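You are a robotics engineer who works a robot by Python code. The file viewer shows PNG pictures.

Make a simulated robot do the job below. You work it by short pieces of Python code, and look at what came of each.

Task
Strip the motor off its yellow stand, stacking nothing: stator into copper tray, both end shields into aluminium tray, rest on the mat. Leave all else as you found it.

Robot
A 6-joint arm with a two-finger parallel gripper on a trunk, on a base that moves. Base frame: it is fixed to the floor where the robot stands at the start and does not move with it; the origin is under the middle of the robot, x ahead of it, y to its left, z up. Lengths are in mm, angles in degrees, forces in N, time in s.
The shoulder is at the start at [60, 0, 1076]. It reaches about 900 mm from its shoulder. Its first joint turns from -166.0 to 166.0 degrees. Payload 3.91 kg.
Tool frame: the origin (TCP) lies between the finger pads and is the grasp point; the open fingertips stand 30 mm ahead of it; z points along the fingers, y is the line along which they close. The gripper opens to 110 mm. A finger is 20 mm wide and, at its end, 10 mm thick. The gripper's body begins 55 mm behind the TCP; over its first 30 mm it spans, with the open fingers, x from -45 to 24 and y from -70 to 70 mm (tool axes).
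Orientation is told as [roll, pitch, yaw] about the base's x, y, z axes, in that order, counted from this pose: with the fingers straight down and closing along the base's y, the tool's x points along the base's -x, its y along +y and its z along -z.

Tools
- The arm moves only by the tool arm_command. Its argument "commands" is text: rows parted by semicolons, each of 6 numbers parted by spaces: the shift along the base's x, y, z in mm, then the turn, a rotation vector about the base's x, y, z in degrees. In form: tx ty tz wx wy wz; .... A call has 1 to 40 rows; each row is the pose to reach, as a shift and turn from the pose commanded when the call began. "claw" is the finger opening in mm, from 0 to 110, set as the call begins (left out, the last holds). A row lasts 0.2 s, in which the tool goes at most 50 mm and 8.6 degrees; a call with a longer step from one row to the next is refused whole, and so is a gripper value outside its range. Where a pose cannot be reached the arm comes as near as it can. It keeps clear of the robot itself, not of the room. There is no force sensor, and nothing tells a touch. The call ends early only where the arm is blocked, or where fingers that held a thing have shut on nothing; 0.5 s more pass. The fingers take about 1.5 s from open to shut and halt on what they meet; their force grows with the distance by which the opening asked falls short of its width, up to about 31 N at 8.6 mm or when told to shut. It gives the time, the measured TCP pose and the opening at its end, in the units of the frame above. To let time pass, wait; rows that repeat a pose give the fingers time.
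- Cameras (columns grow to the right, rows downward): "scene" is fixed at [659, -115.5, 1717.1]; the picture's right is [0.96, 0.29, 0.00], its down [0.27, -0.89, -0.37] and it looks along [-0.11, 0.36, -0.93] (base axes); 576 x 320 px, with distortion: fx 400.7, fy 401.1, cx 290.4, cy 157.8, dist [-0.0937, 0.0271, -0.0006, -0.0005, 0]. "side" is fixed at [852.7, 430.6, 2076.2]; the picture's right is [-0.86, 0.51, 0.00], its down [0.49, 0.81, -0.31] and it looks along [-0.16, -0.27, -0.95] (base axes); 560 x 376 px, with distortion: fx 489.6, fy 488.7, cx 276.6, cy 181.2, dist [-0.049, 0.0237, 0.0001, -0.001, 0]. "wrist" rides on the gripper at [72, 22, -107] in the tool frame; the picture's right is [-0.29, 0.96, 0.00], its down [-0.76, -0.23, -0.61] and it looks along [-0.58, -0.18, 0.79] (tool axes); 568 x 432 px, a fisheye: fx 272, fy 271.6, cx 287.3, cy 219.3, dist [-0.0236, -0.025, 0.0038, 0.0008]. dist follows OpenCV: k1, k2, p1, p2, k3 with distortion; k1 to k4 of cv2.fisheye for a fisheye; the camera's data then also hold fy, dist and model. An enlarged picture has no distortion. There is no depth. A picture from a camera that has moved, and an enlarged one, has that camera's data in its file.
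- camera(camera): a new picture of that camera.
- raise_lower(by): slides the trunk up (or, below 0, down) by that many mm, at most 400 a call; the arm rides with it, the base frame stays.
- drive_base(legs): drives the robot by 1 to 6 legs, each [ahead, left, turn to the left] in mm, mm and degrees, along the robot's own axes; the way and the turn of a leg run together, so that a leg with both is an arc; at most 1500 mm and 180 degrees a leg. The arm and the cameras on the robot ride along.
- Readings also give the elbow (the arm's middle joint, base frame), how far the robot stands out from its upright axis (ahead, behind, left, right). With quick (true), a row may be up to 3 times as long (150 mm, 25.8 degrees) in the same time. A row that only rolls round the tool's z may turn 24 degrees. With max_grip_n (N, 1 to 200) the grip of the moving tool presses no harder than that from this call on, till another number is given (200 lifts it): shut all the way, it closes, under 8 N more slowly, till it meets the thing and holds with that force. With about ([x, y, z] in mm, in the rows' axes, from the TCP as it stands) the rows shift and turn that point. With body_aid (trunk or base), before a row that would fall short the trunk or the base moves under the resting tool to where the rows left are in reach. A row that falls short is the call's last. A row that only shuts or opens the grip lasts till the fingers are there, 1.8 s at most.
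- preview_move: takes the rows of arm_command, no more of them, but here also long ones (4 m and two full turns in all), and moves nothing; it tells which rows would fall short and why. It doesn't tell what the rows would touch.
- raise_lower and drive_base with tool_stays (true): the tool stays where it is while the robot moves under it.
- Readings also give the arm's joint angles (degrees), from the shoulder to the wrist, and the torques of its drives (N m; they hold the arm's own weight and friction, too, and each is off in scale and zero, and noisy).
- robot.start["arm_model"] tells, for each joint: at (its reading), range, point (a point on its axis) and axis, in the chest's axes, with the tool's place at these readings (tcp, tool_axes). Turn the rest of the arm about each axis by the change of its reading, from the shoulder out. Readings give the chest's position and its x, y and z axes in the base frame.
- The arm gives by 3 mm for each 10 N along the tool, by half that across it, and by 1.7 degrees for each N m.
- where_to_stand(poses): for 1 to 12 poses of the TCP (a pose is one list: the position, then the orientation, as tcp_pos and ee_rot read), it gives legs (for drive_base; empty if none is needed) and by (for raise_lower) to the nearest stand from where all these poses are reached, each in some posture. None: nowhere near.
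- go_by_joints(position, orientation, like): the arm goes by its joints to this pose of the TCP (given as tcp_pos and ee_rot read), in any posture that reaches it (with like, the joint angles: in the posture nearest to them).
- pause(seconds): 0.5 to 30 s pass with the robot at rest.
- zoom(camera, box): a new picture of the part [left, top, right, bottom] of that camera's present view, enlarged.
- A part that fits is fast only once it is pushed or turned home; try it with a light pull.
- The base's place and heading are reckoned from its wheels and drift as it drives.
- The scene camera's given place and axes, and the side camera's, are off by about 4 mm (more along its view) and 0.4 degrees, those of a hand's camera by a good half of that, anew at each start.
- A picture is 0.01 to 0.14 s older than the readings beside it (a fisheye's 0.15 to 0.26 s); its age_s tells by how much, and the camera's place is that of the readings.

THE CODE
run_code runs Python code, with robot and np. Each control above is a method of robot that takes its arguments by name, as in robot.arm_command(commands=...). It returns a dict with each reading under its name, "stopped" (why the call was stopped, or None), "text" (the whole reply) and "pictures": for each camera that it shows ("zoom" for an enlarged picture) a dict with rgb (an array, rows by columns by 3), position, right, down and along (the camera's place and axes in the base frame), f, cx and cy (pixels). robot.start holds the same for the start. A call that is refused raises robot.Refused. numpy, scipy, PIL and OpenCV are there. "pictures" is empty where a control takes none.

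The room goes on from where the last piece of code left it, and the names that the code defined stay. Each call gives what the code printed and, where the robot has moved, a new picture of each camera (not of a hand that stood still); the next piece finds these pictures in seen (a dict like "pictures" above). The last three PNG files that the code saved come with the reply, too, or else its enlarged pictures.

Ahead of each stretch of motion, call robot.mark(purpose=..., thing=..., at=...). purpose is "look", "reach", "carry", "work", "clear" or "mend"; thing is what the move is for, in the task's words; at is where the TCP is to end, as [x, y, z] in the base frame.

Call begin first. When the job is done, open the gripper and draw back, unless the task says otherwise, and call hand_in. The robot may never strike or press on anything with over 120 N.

Request:
begin()

```text
The code runs in /workdir/runs/start0.
time: 0.0
tcp_pos: [299.4, 263.3, 1088.4]
ee_rot: [-0.1, 0.0, -0.1]
grip_width: 110.0
joint angles: [-47.5, 12.5, 0.0, 97.6, 0.0, 69.8, 47.5]
joint torques: [-0.8, -8.29, -0.6, -7.46, 0.07, -0.19, 0.24]
elbow: [93.7, 35.0, 1436.7]
trunk travel left (down, up): [-516.0, 74.0]
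robot x, y, heading: [2.8, -1.9, -0.0]
stands out: [354.0, 296.0, 333.0, 296.0]
chest position: [0.5, 0.5, 1076.8]
chest axes: [[1.0, 0.0, -0.0002], [0.0, 1.0, -0.0009], [0.0002, 0.0009, 1.0]]
at 0 s; pictures: scene, wrist, side
```

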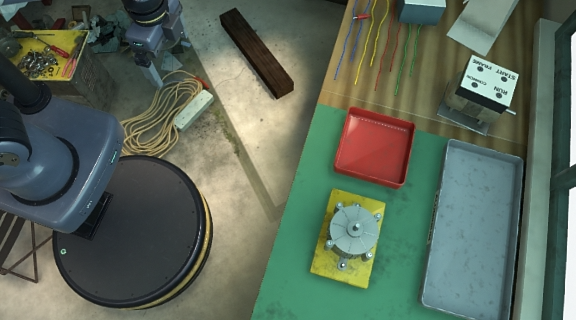

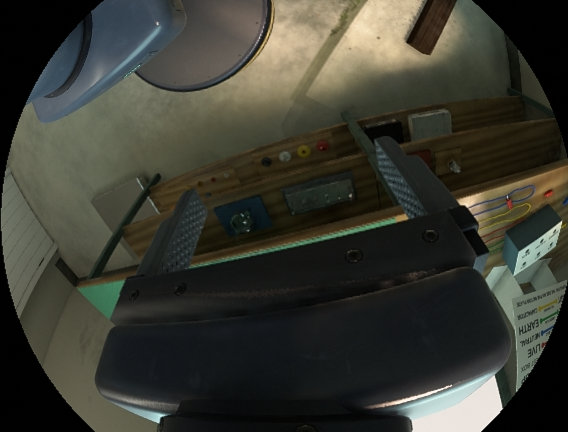

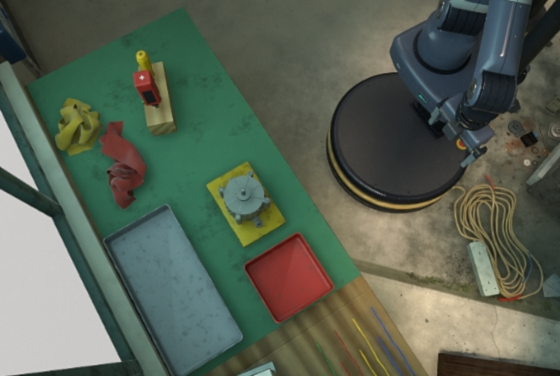

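```python
print(robot.start.keys())
print(robot.start['text'])
print(robot.start['arm_model'])
from PIL import Image
def sv(p,name,s=1):
    im=Image.fromarray(p['rgb'])
    if s!=1: im=im.resize((int(im.width*s),int(im.height*s)),Image.LANCZOS)
    im.save(name)
z=robot.zoom(camera='scene',box=[300,180,400,295]); print(z['text']); print({k:(v if k!='rgb' else v.shape) for k,v in z['pictures']['zoom'].items()})
sv(z['pictures']['zoom'],'a.png',2); zs1=z['pictures']['zoom']
z=robot.zoom(camera='side',box=[200,155,295,250]); sv(z['pictures']['zoom'],'b.png',2); zd1=z['pictures']['zoom']
print({k:(v if k!='rgb' else v.shape) for k,v in z['pictures']['zoom'].items()})
z=robot.zoom(camera='side',box=[100,40,200,140]); sv(z['pictures']['zoom'],'c.png',2)
```

```text
dict_keys(['stopped', 'text', 'time', 'tcp_pos', 'ee_rot', 'grip_width', 'joint angles', 'joint torques', 'elbow', 'trunk travel left (down, up)', 'robot x, y, heading', 'stands out', 'chest position', 'chest axes', 'pictures', 'arm_model'])
time: 0.0
tcp_pos: [299.4, 263.3, 1088.4]
ee_rot: [-0.1, 0.0, -0.1]
grip_width: 110.0
joint angles: [-47.5, 12.5, 0.0, 97.6, 0.0, 69.8, 47.5]
joint torques: [-0.8, -8.29, -0.6, -7.46, 0.07, -0.19, 0.24]
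elbow: [93.7, 35.0, 1436.7]
trunk travel left (down, up): [-516.0, 74.0]
robot x, y, heading: [2.8, -1.9, -0.0]
stands out: [354.0, 296.0, 333.0, 296.0]
chest position: [0.5, 0.5, 1076.8]
chest axes: [[1.0, 0.0, -0.0002], [0.0, 1.0, -0.0009], [0.0002, 0.0009, 1.0]]
{'at': [-47.53, 12.51, 0.0, 97.65, 0.0, 69.85, 47.53], 'range': [[-164.0, 164.0], [-84.0, 118.0], [0.0, 0.0], [2.0, 152.0], [-164.0, 164.0], [-115.0, 115.0], [-172.0, 172.0]], 'point': [[59.9, -0.8, -165.5], [59.8, -1.0, 0.2], [75.8, 16.3, 106.8], [93.2, 35.2, 362.1], [154.4, 102.1, 296.9], [299.2, 260.4, 218.4], [299.3, 260.4, 148.4]], 'axis': [[0.0002, 0.0009, -1.0], [-0.7376, 0.6752, 0.0005], [0.0, 0.0, 0.0], [-0.7376, 0.6752, 0.0005], [0.6339, 0.6928, -0.3438], [-0.7376, 0.6752, 0.0005], [0.0002, 0.0009, -1.0]], 'slides': [False, False, False, False, False, False, False], 'tcp': [299.3, 260.6, 13.4], 'tool_axes': [[-1.0, -0.0001, -0.0002], [-0.0001, 1.0, 0.0009], [0.0002, 0.0009, -1.0]]}
2.72 times; it has an f, cx and cy of its own
{'position': array([ 659. , -115.5, 1717.1]), 'right': array([0.9567, 0.291 , 0.    ]), 'down': array([ 0.2701, -0.888 , -0.3721]), 'along': array([-0.1083,  0.356 , -0.9282]), 'f': 1091.3, 'cx': 122.7, 'cy': -60.6, 'age_s': 0.079, 'rgb': (320, 576, 3)}
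{'position': array([ 852.7,  430.6, 2076.2]), 'right': array([-0.8575,  0.5145,  0.    ]), 'down': array([ 0.4889,  0.8148, -0.3114]), 'along': array([-0.1602, -0.267 , -0.9503]), 'f': 1928.7, 'cx': 394.7, 'cy': 103.5, 'age_s': 0.09, 'rgb': (375, 560, 3)}
at 0 s; pictures: a.png, b.png, c.png
```

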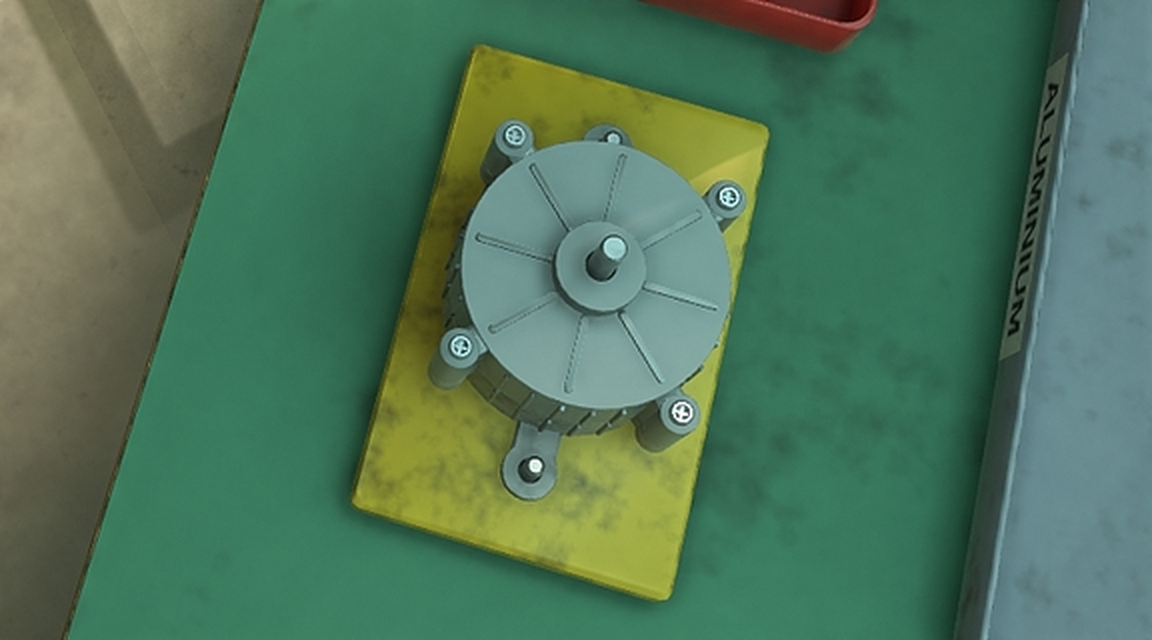

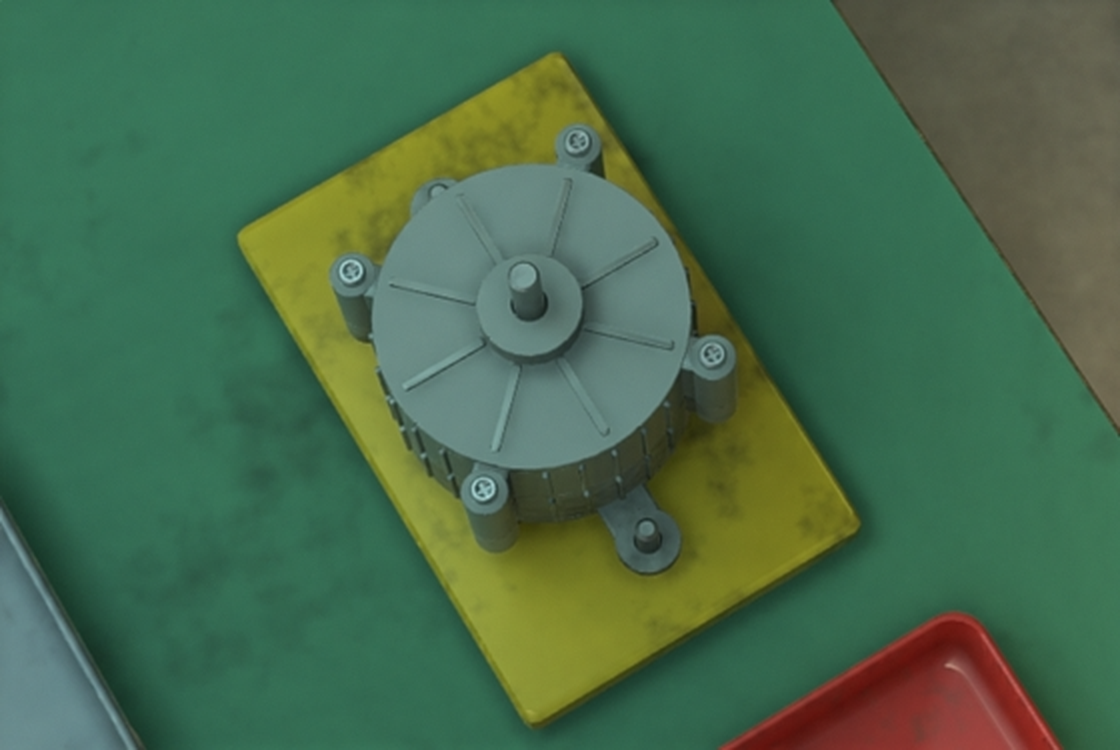

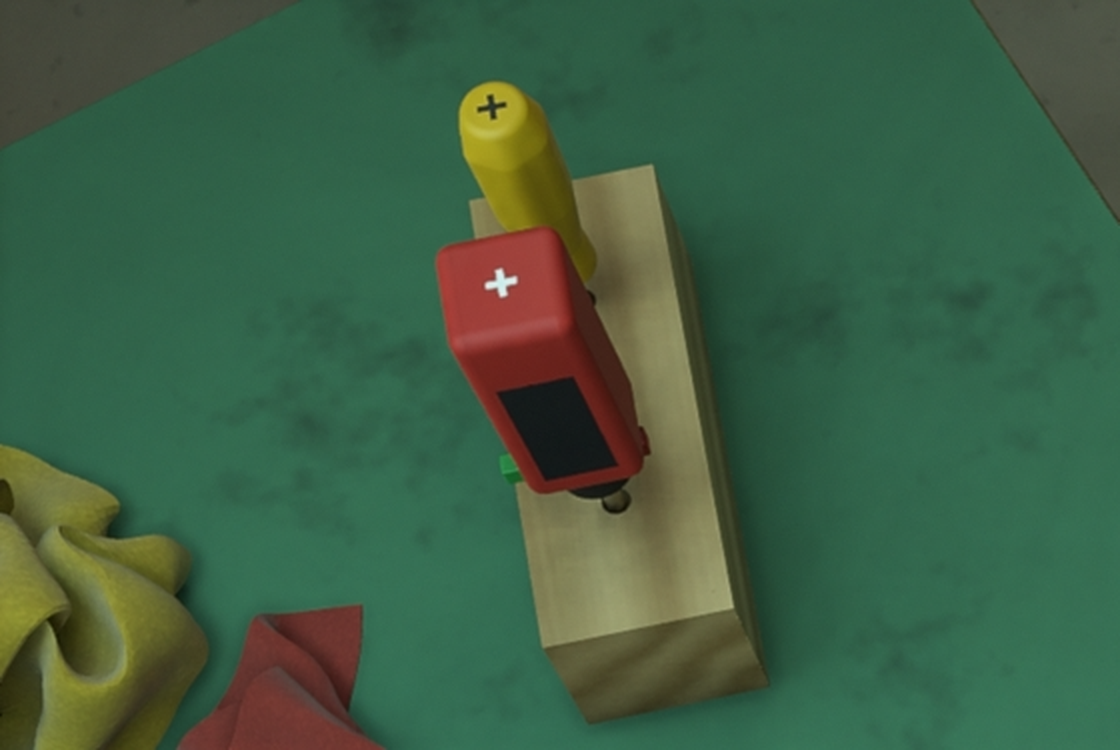

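```python
def Z(cam,box,name,s=2):
    z=robot.zoom(camera=cam,box=box)['pictures']['zoom']; sv(z,name,s); return z
zt=Z('side',[120,60,180,123],'a.png')
zt2=Z('scene',[320,95,430,200],'b.png')
zt3=Z('side',[235,225,345,330],'c.png')
```

```text
at 0 s; pictures: a.png, b.png, c.png
```

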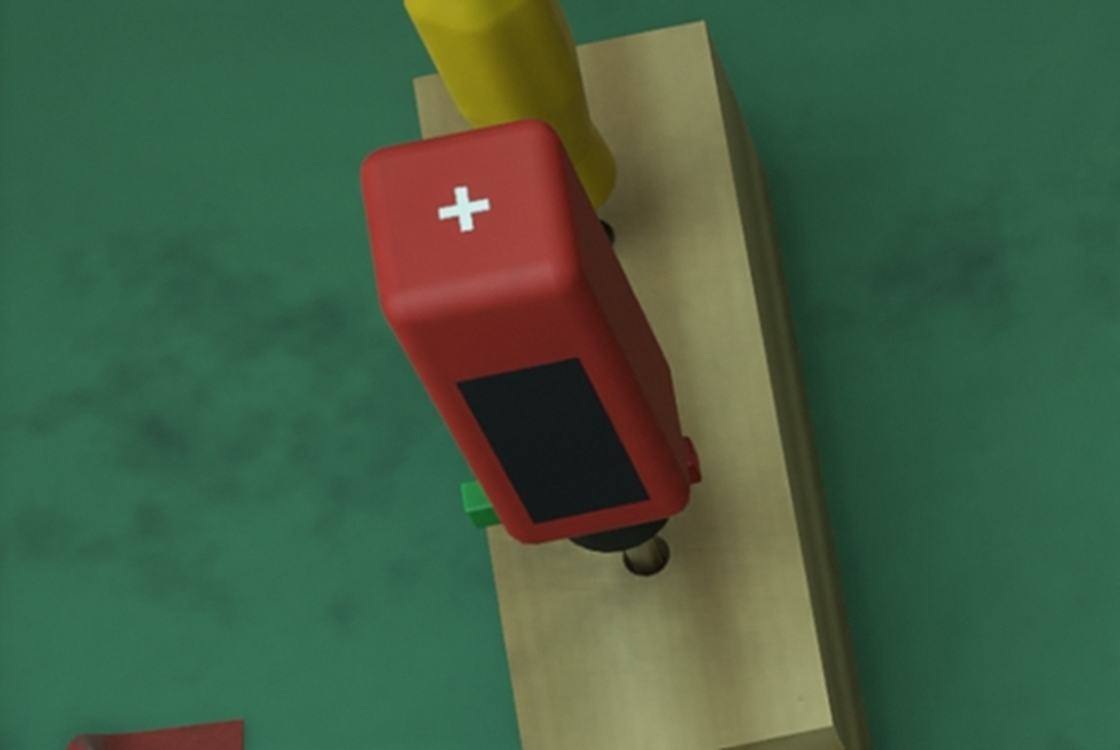

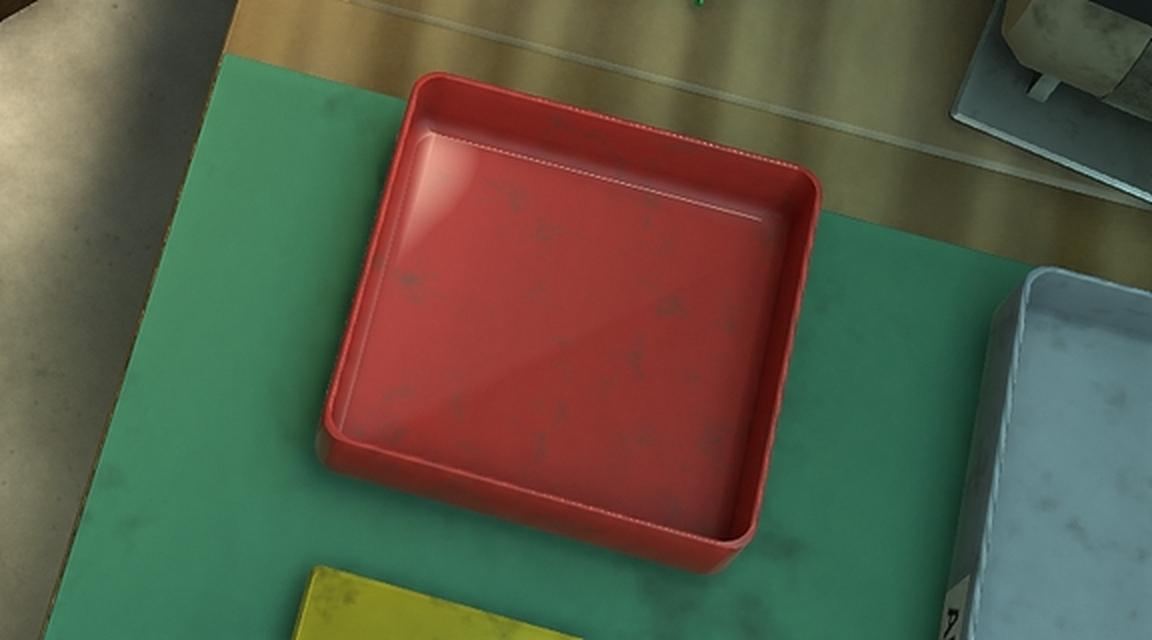

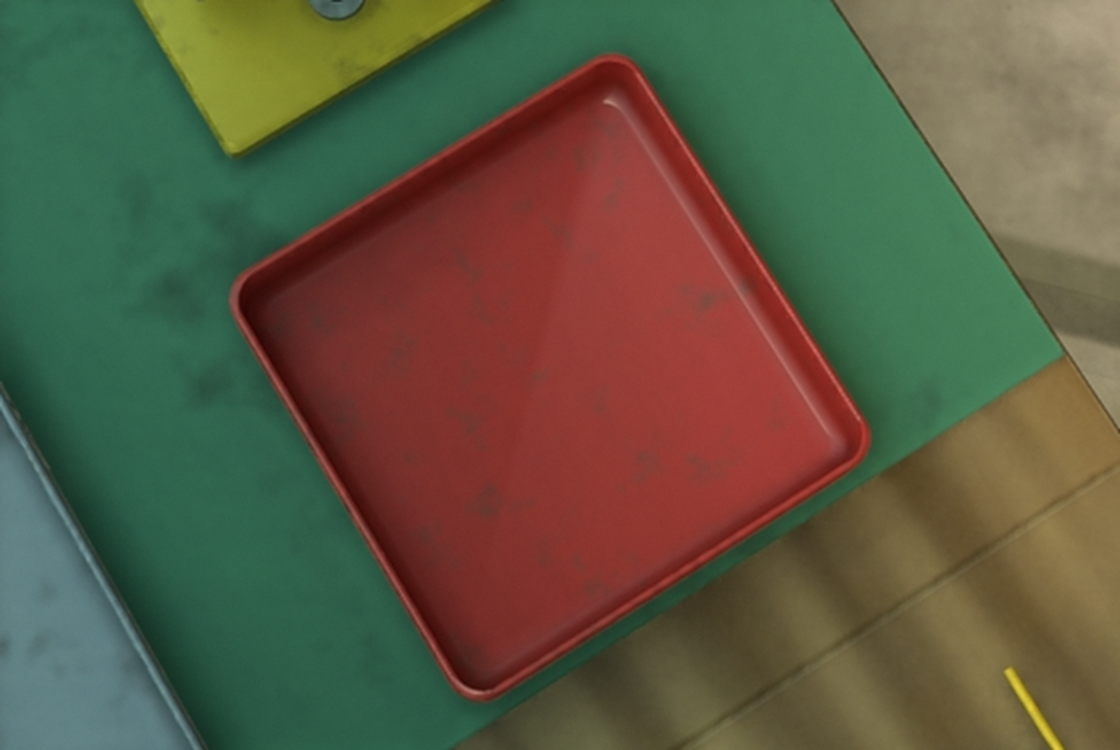

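```python
za=Z('scene',[240,0,576,190],'a.png')
zb=Z('side',[20,0,370,240],'b.png')
zc=Z('side',[80,160,400,376],'c.png')
```

```text
at 0 s; pictures: a.png, b.png, c.png
```

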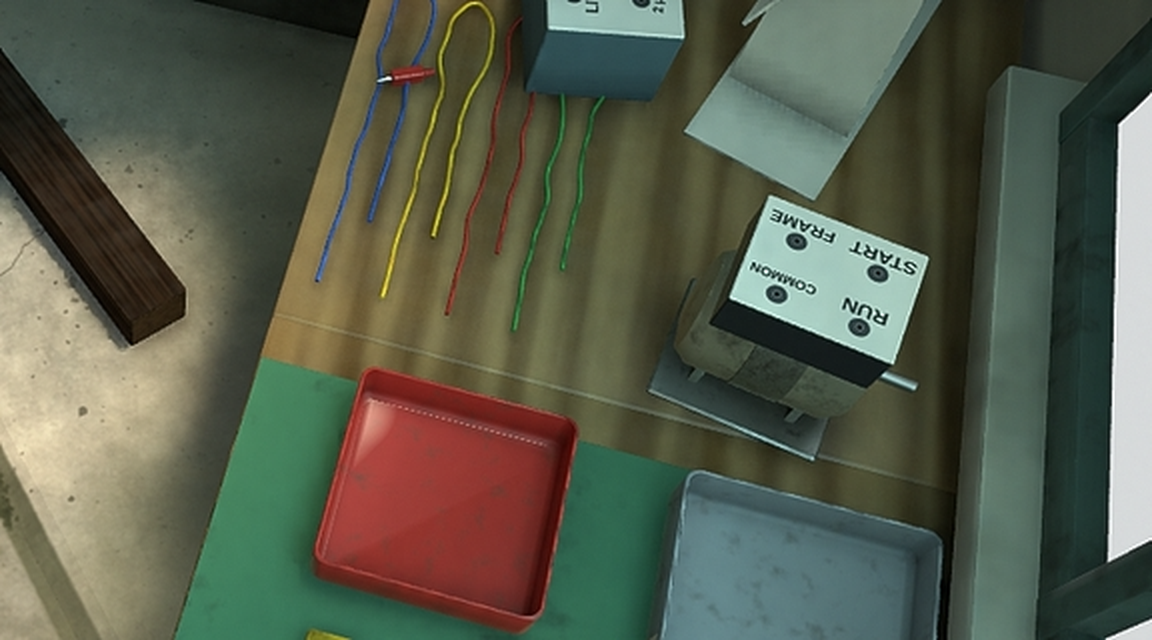

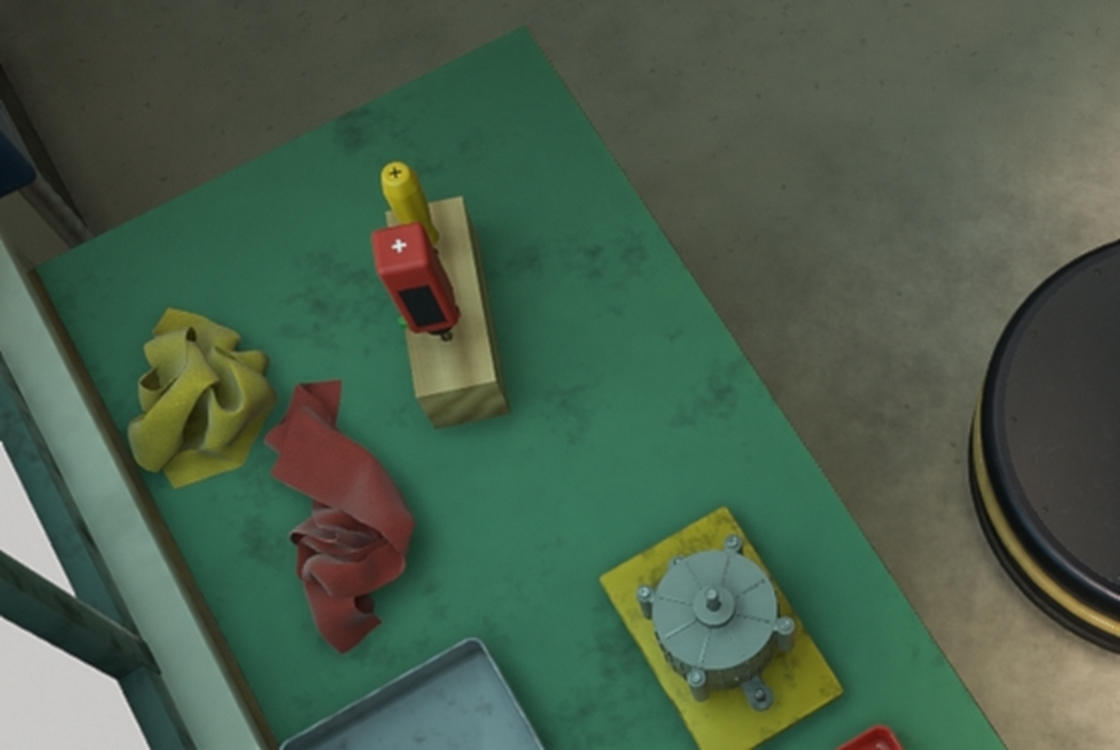

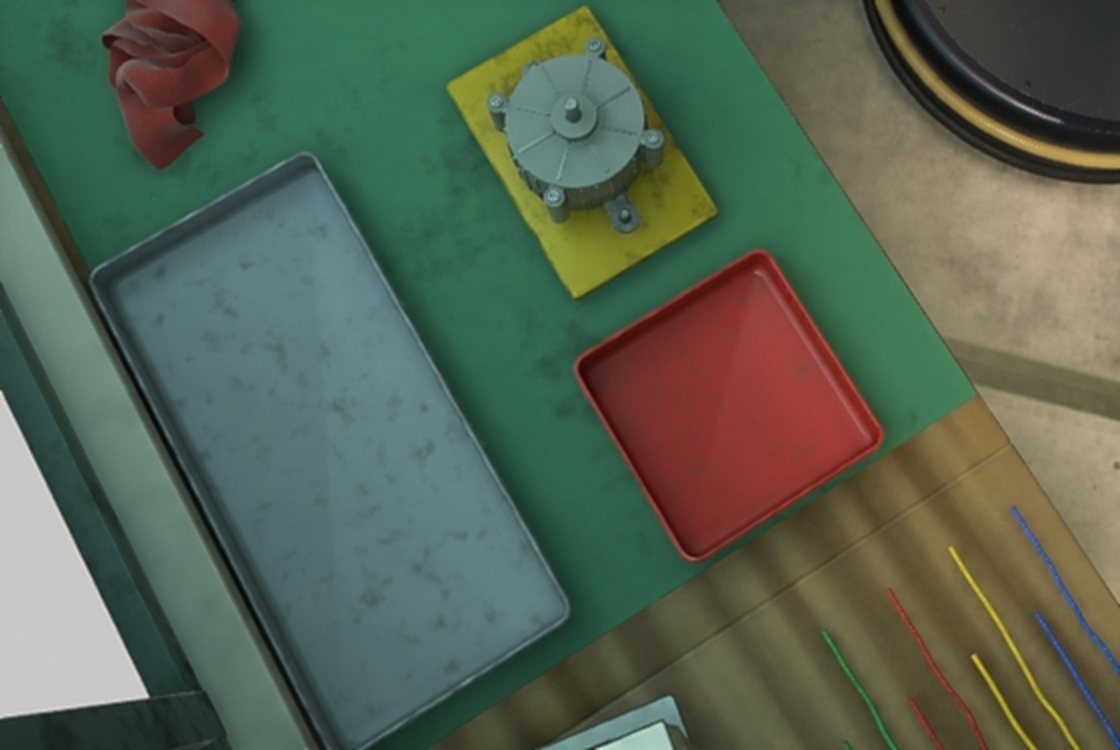

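```python
def ray(p,u,v,s=1):
    # u,v in saved picture at scale s
    u=(u+0.5)/s-0.5; v=(v+0.5)/s-0.5
    d=np.array(p['along'])+np.array(p['right'])*(u-p['cx'])/p['f']+np.array(p['down'])*(v-p['cy'])/p['f']
    return np.array(p['position'],float), d/np.linalg.norm(d)
def tri(*rays):
    A=np.zeros((3,3));b=np.zeros(3)
    for o,d in rays:
        M=np.eye(3)-np.outer(d,d);A+=M;b+=M@o
    x=np.linalg.solve(A,b)
    return x,[float(np.linalg.norm(np.cross(x-o,d))) for o,d in rays]
def onz(r,z):
    o,d=r; return o+d*(z-o[2])/d[2]
def proj(p,X,s=1):
    d=np.array(X,float)-p['position']; zc=d@p['along']
    return ((p['cx']+p['f']*(d@p['right'])/zc+0.5)*s-0.5,(p['cy']+p['f']*(d@p['down'])/zc+0.5)*s-0.5)
np.set_printoptions(precision=1,suppress=True)
pairs={'shaft':((614,247),(523,275)),
'sA(-x,+y)':((513,134),(712,353)),
'sB(+x,+y)':((729,197),(483,489)),
'sC(+x,-y)':((682,412),(351,270)),
'sD(-x,-y)':((460,346),(578,141)),
'pin+y':((613,138),(646,529)),
'pin-y':((535,466),(437,190)),
'st -x+y':((476,45),(859,524)),
'st +x+y':((770,127),(533,724)),
'st +x-y':((668,598),(237,237)),
'st -x-y':((352,498),(557,52))}
for k,(a,b) in pairs.items():
    x,e=tri(ray(zs1,*a,2),ray(zd1,*b,2)); print(k,x,np.round(e,1))
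pairs={'mat corner':((226,55),(1062,354)),'red -x+y':((422,78),(868,440)),'red +x+y':((815,175),(480,698)),'red +x-y':((745,540),(233,292)),'red -x-y':((329,432),(616,56))}
for k,(a,b) in pairs.items():
    x,e=tri(ray(zt2,*a,2),ray(zt3,*b,2)); print(k,x,np.round(e,1))
print({k:(v if k!='rgb' else v.shape) for k,v in robot.start['pictures']['wrist'].items()})
```

```text
shaft [739.6  86.2 931.6] [2.7 2.7]
sA(-x,+y) [696.4 128.  892.2] [3.3 3.3]
sB(+x,+y) [781.6 128.7 890.3] [2.6 2.6]
sC(+x,-y) [782.3  43.8 890. ] [2.7 2.7]
sD(-x,-y) [697.3  43.3 890.2] [3. 3.]
pin+y [738.6 154.6 837.4] [3.2 3.2]
pin-y [740.   16.8 837.1] [3.3 3.3]
st -x+y [674.5 184.7 814.9] [3.3 3.3]
st +x+y [802.7 186.7 813. ] [2.2 2.2]
st +x-y [805.2 -13.1 808.9] [3.2 3.2]
st -x-y [676.1 -13.4 814.2] [4.4 4.4]
mat corner [578.6 403.1 799.2] [3.1 3.1]
red -x+y [662.3 393.8 838.9] [2.9 2.9]
red +x+y [825.  398.1 837.2] [1.7 1.7]
red +x-y [827.9 234.7 838.8] [2.6 2.6]
red -x-y [665.3 231.8 836.8] [3.3 3.3]
{'position': array([ 228.5,  285.1, 1195.7]), 'right': array([ 0.3,  1. , -0. ]), 'down': array([ 0.8, -0.2,  0.6]), 'along': array([ 0.6, -0.2, -0.8]), 'f': 272.0, 'cx': 287.3, 'cy': 219.3, 'fy': 271.6, 'dist': array([-0., -0.,  0.,  0.]), 'model': 'fisheye', 'age_s': 0.192, 'rgb': (432, 568, 3)}
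at 0 s; pictures: none, as the robot has not moved
```

```python
zk=Z('side',[100,40,200,140],'c.png')
def vert(p,base_xy,u,v,s=2):
    o,d=ray(p,u,v,s)
    t=((np.array(base_xy[:2])-o[:2])@d[:2])/(d[:2]@d[:2]); x=o+t*d
    return x
b1=onz(ray(zk,589,723,2),800); b2=onz(ray(zk,769,685,2),800); print(b1,b2)
print(vert(zk,b1,543,648),vert(zk,b2,733,610))
for h in (860,865,870):
    print(h,[onz(ray(zk,*q,2),h) for q in [(543,648),(733,610),(654,165),(470,201),(616,501),(585,299)]])
    hole=onz(ray(zk,616,501,2),h)
    print('  top red',vert(zk,hole,501,283),'top yellow',vert(zk,onz(ray(zk,583,299,2),h),491,107))
zq=Z('side',[130,82,166,114],'a.png')
zq2=Z('scene',[325,198,385,232],'b.png')
```

```text
[ 868. -223.  800.] [ 801.8 -201.7  800. ]
[ 868.3 -223.   868.8] [ 802.  -201.7  867.3]
860 [array([ 868.4, -227.8,  860. ]), array([ 801.7, -205.6,  860. ]), array([ 742. , -388.2,  860. ]), array([ 809.5, -410.3,  860. ]), array([ 818.7, -267.5,  860. ]), array([ 790.7, -349.6,  860. ])]
  top red [ 819.9 -267.6 1018.5] top yellow [ 791.7 -350.1  990.1]
865 [array([ 868.4, -225.1,  865. ]), array([ 801.9, -202.9,  865. ]), array([ 742.4, -384.8,  865. ]), array([ 809.6, -406.9,  865. ]), array([ 818.8, -264.7,  865. ]), array([ 790.9, -346.4,  865. ])]
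  top red [ 820.  -264.7 1022.8] top yellow [ 791.9 -346.8  994.5]
870 [array([ 868.3, -222.4,  870. ]), array([ 802.1, -200.3,  870. ]), array([ 742.9, -381.5,  870. ]), array([ 809.8, -403.4,  870. ]), array([ 819. , -261.8,  870. ]), array([ 791.2, -343.2,  870. ])]
  top red [ 820.1 -261.9 1027.2] top yellow [ 792.2 -343.6  999. ]
at 0 s; pictures: c.png, a.png, b.png
```

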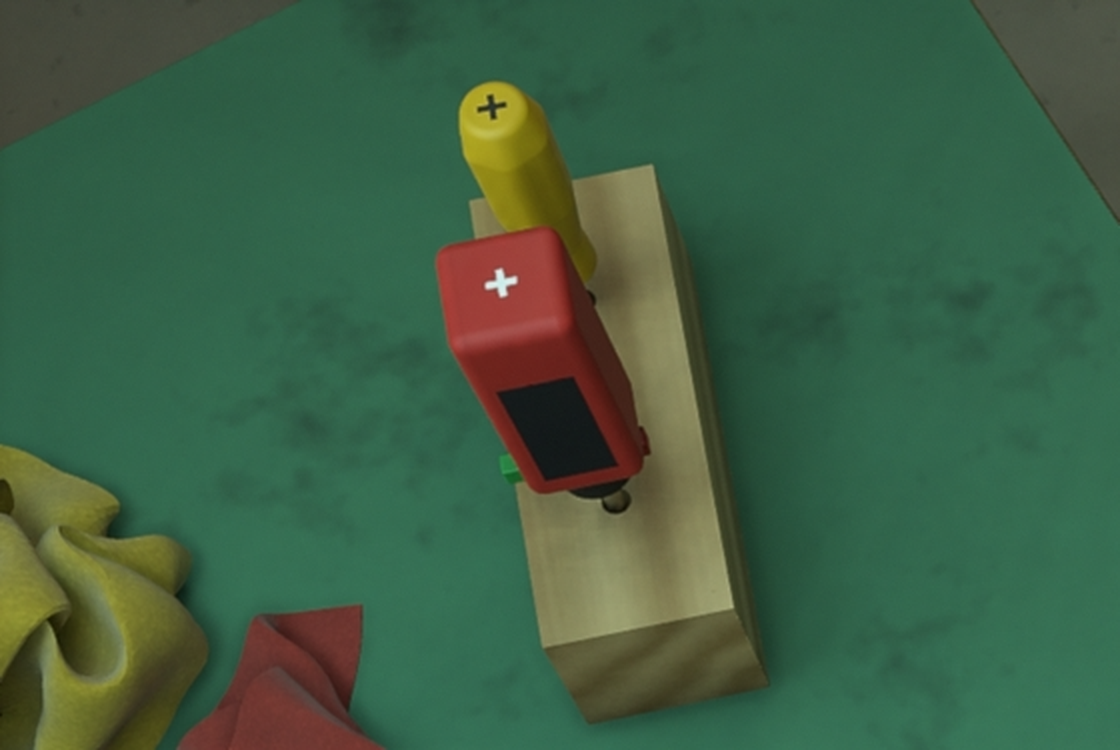

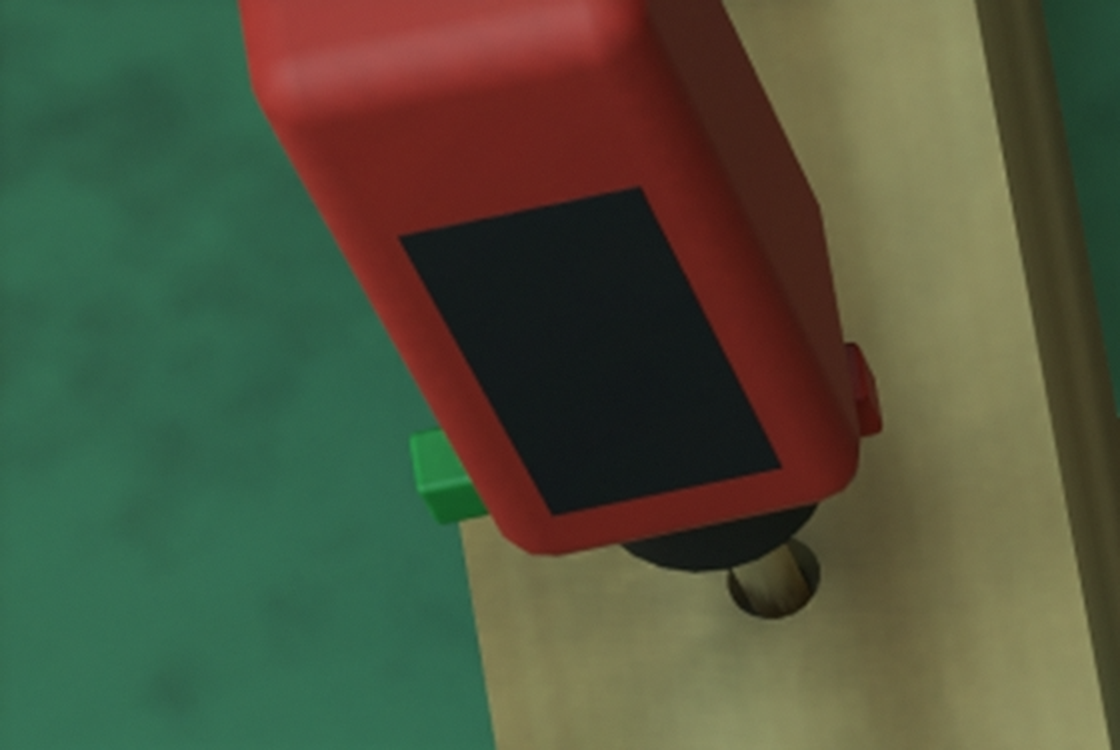

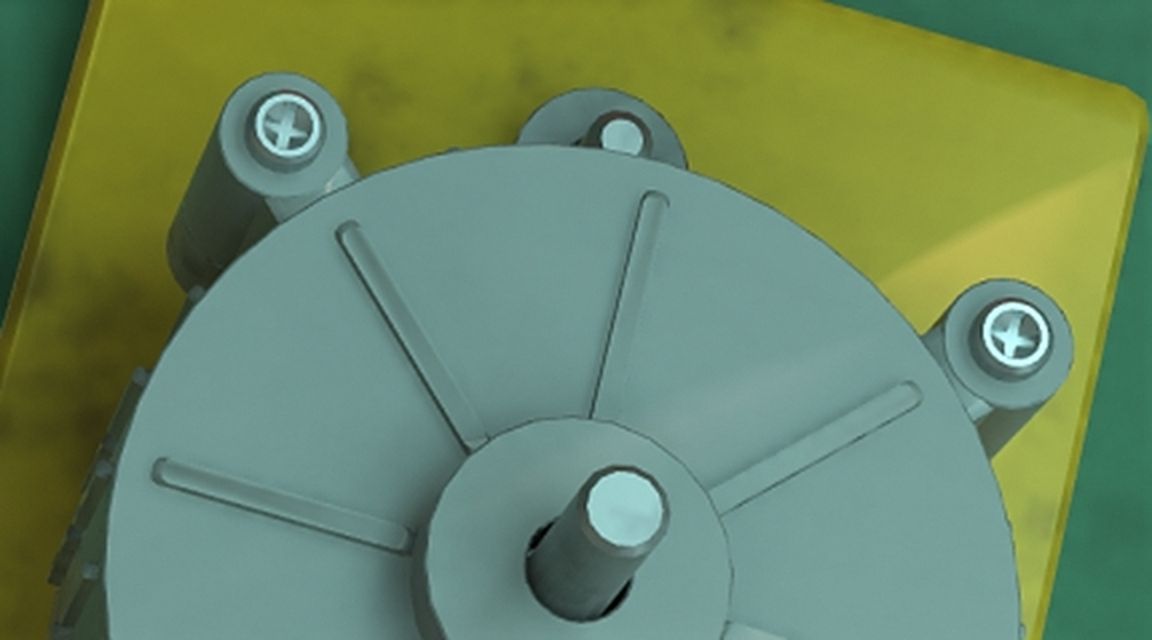

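```python
zal=Z('scene',[400,125,540,320],'a.png')
for q in [(310,153),(92,275),(570,612),(340,752)]:
    print(onz(ray(zc,*q,2),838))
# mat corners
for q in [(525,27),(37,266)]: print('mat',onz(ray(zb,*q,2),800))
for q in [(340,381),(415,525),(345,652),(380,620),(270,365)]: print('rag',onz(ray(zb,*q,2),805))
# motor sizes
for nm,a,b in [('rib -x',(478,238),(655,241)),('rib +y',(623,157),(606,432)),('rib +x',(714,307),(406,387)),('rib -y',(568,389),(460,197)),('boss c',(601,265),(529,303))]:
    print(nm,tri(ray(zs1,*a,2),ray(zd1,*b,2)))
print(np.linalg.norm(onz(ray(zd1,373,315,2),892)-onz(ray(zd1,691,315,2),892)),np.linalg.norm(onz(ray(zd1,476,303,2),905)-onz(ray(zd1,583,303,2),905)))
zm1=Z('scene',[322,232,386,275],'b.png')
zm2=Z('side',[215,190,280,232],'c.png')
r=robot.where_to_stand(poses=[[819,-262,1000,0,0,-18],[819,-262,1110,0,0,-18],[739,86,1080,0,0,0],[739,86,840,0,0,0],[745,315,840,0,0,0],[985,80,840,0,0,0],[985,250,840,0,0,0]])
print(r['text'])
```

```text
[924.1 -11.  838. ]
[1106.7  -10.4  838. ]
[919.4 381.5 838. ]
[1099.9  379.8  838. ]
mat [ 593.7 -572.   800. ]
mat [1118.7 -570.   800. ]
rag [ 922.4 -309.1  805. ]
rag [ 925.6 -146.1  805. ]
rag [1030.1  -71.6  805. ]
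rag [991.2 -82.1 805. ]
rag [ 971.1 -357.4  805. ]
rib -x (array([693.2,  85.3, 889.4]), [2.715311706269623, 2.715311706269529])
rib +y (array([738.9, 132.4, 889.8]), [2.592066114349199, 2.5920661143488695])
rib +x (array([785.9,  86.2, 887.1]), [2.811684217993048, 2.811684217993036])
rib -y (array([739.9,  39.9, 888.9]), [2.726239252714446, 2.7262392527144805])
boss c (array([739.6,  86. , 900.9]), [2.6912624994939978, 2.6912624994938996])
101.80106560326846 33.91204061060847
legs: None
by: None
at 0 s; pictures: scene, wrist, side, a.png, b.png, c.png
```

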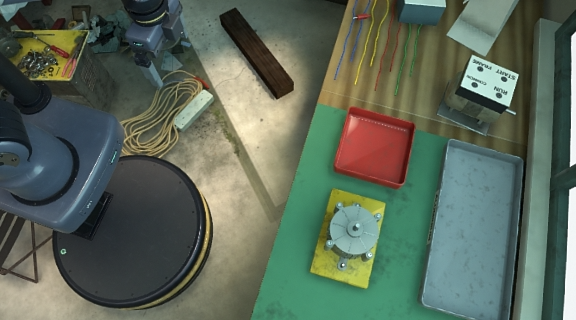

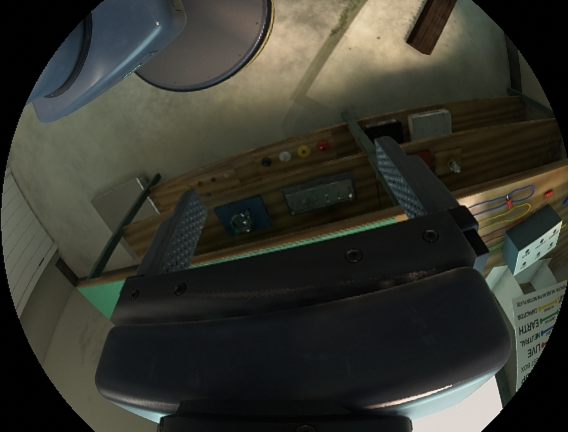

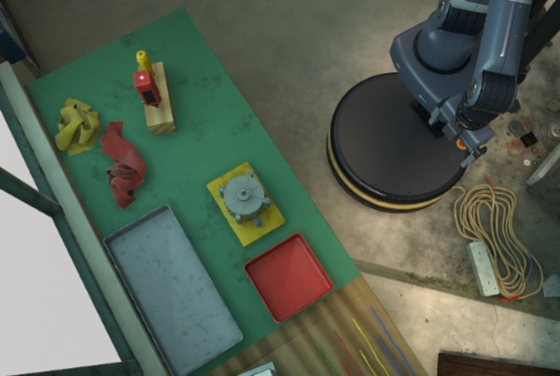

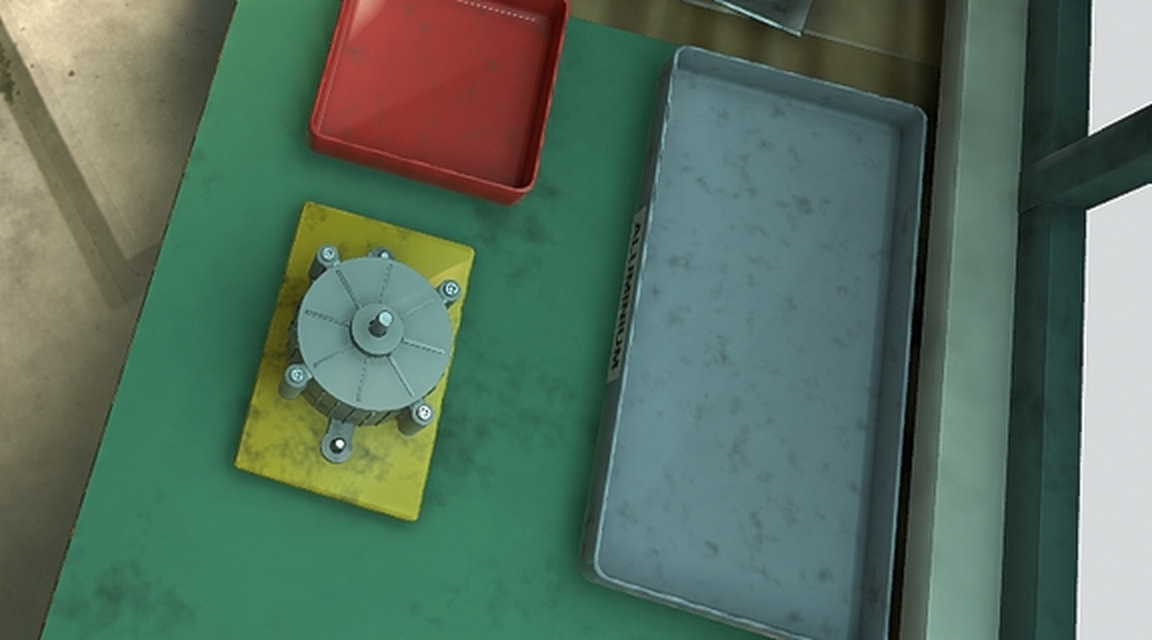

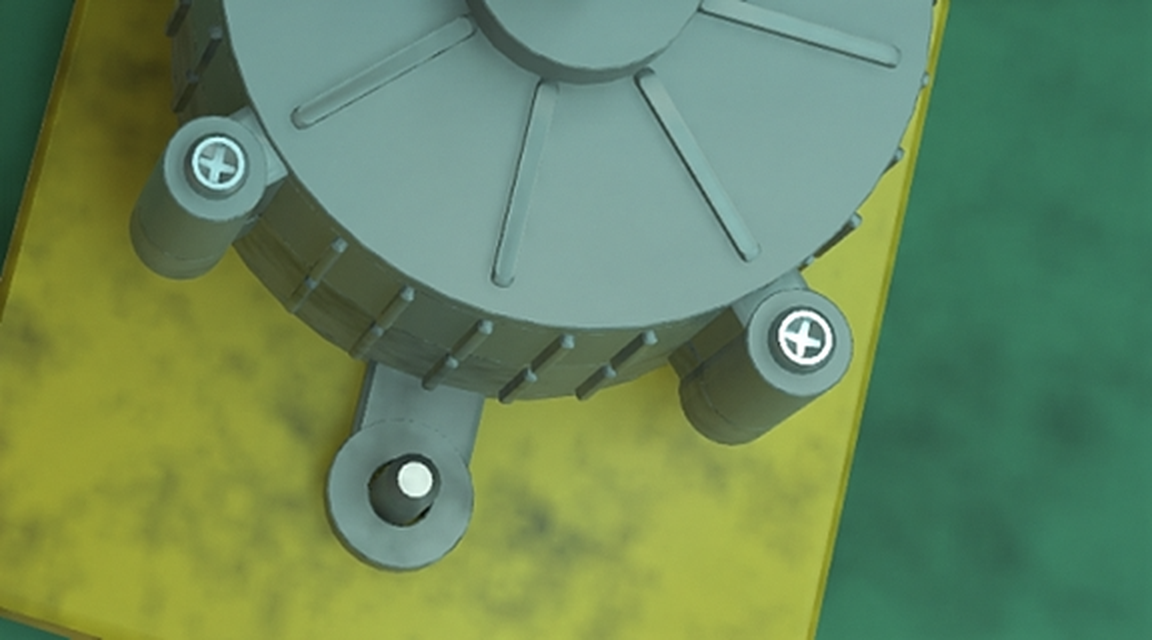

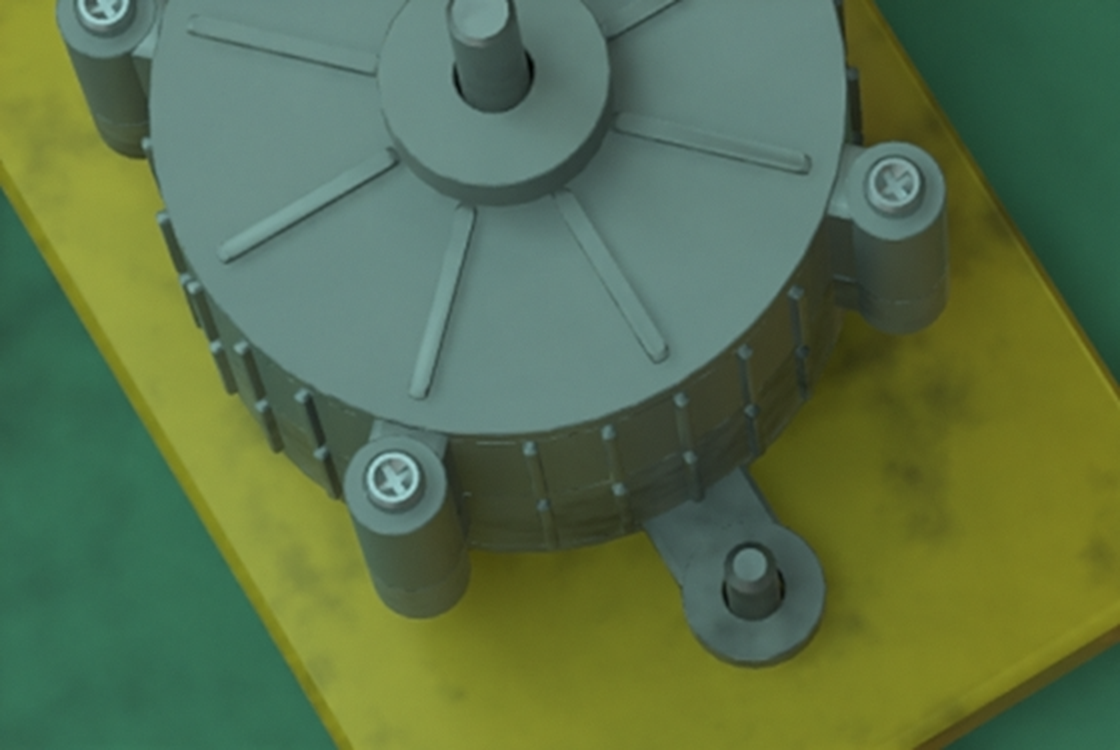

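```python
for ps in ([[819,-262,1000,0,0,-18],[819,-262,1110,0,0,-18],[739,86,1080,0,0,0],[739,86,840,0,0,0],[745,315,840,0,0,0]],
           [[985,70,860,0,0,0],[985,210,860,0,0,0]],[[985,70,860,0,0,0]],[[985,70,860,0,0,0],[985,210,860,0,0,0],[739,86,840,0,0,0]]):
    print(robot.where_to_stand(poses=ps)['text'])
from scipy.spatial.transform import Rotation as Rot
from scipy.optimize import least_squares
am=robot.start['arm_model']
def fk(q):
    R=np.eye(3);t=np.zeros(3)
    for i in range(7):
        ax=np.array(am['axis'][i]);
        if np.linalg.norm(ax)<.5: continue
        Ri=Rot.from_rotvec(ax/np.linalg.norm(ax)*np.radians(q[i]-am['at'][i])).as_matrix(); p=np.array(am['point'][i])
        t=t+R@(p-Ri@p); R=R@Ri
    return R@np.array(am['tcp'])+t, R@np.array(am['tool_axes']).T
R0=np.diag([-1.,1,-1])
def Rt(rpy): return Rot.from_euler('xyz',rpy,degrees=True).as_matrix()@R0
def ik(pos,rpy,chest,q0=None):
    q0=np.array(am['at'] if q0 is None else q0,float); idx=[0,1,3,4,5,6]; Rg=Rt(rpy)
    def f(x):
        q=np.zeros(7);q[idx]=x;p,R=fk(q)
        return np.r_[p+chest-pos,300*Rot.from_matrix(R@Rg.T).as_rotvec()]
    rg=np.array(am['range'])[idx]
    s=least_squares(f,np.clip(q0[idx],rg[:,0]+.1,rg[:,1]-.1),bounds=(rg[:,0],rg[:,1]))
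    return s.x,round(float(np.linalg.norm(s.fun)),1)
ch=np.array([255,60,1076.])
for p in [[819,-262,1000,0,0,-18],[819,-262,1110,0,0,-18],[739,86,1080,0,0,0],[697,43,1030,0,0,0],[739,86,840,0,0,0],[745,315,840,0,0,0],[985,70,860,0,0,0],[985,210,860,0,0,0],[985,210,930,0,0,0],[650,-80,830,0,0,0]]:
    print(p,ik(np.array(p[:3]),p[3:],ch))
zw=Z('wrist',[80,80,400,300],'a.png')
zw=Z('scene',[40,130,320,320],'b.png')
```

```text
legs: [[300.0, -75.0, 0.0]]
by: 0.0
legs: [[300.0, 0.0, 0.0]]
by: 0.0
legs: [[300.0, 0.0, 0.0]]
by: 0.0
legs: [[300.0, 0.0, 0.0]]
by: 0.0
[819, -262, 1000, 0, 0, -18] (array([ 32.5,  54.3,  49.2,  -0.1,  76.5, -14.5]), 0.0)
[819, -262, 1110, 0, 0, -18] (array([ 32.5,  50.3,  37.5,  -0. ,  92.3, -14.5]), 0.0)
[739, 86, 1080, 0, 0, 0] (array([-3.7, 23.4, 85.5, -0.1, 71.1,  3.7]), 0.0)
[697, 43, 1030, 0, 0, 0] (array([ 2.4, 21.4, 98.1, -0.1, 60.6, -2.3]), 0.0)
[739, 86, 840, 0, 0, 0] (array([-3.6, 49.2, 95.6, -0.1, 35.2,  3.7]), 0.0)
[745, 315, 840, 0, 0, 0] (array([-30.8,  56.1,  79.2,  -0.1,  44.8,  30.8]), 0.0)
[985, 70, 860, 0, 0, 0] (array([-0.9, 79. , 25. , -0.1, 76. ,  1. ]), 0.0)
[985, 210, 860, 0, 0, 0] (array([-12.7,  84.1,  14.3,  -0. ,  81.6,  12.7]), 0.0)
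[985, 210, 930, 0, 0, 0] (array([-12.7,  79.2,  12.3,  -0. ,  88.5,  12.7]), 0.0)
[650, -80, 830, 0, 0, 0] (array([ 22.5,  46.2, 107.7,  -0.1,  26.1, -22.4]), 0.0)
at 0 s; pictures: scene, wrist, side, a.png, b.png
```

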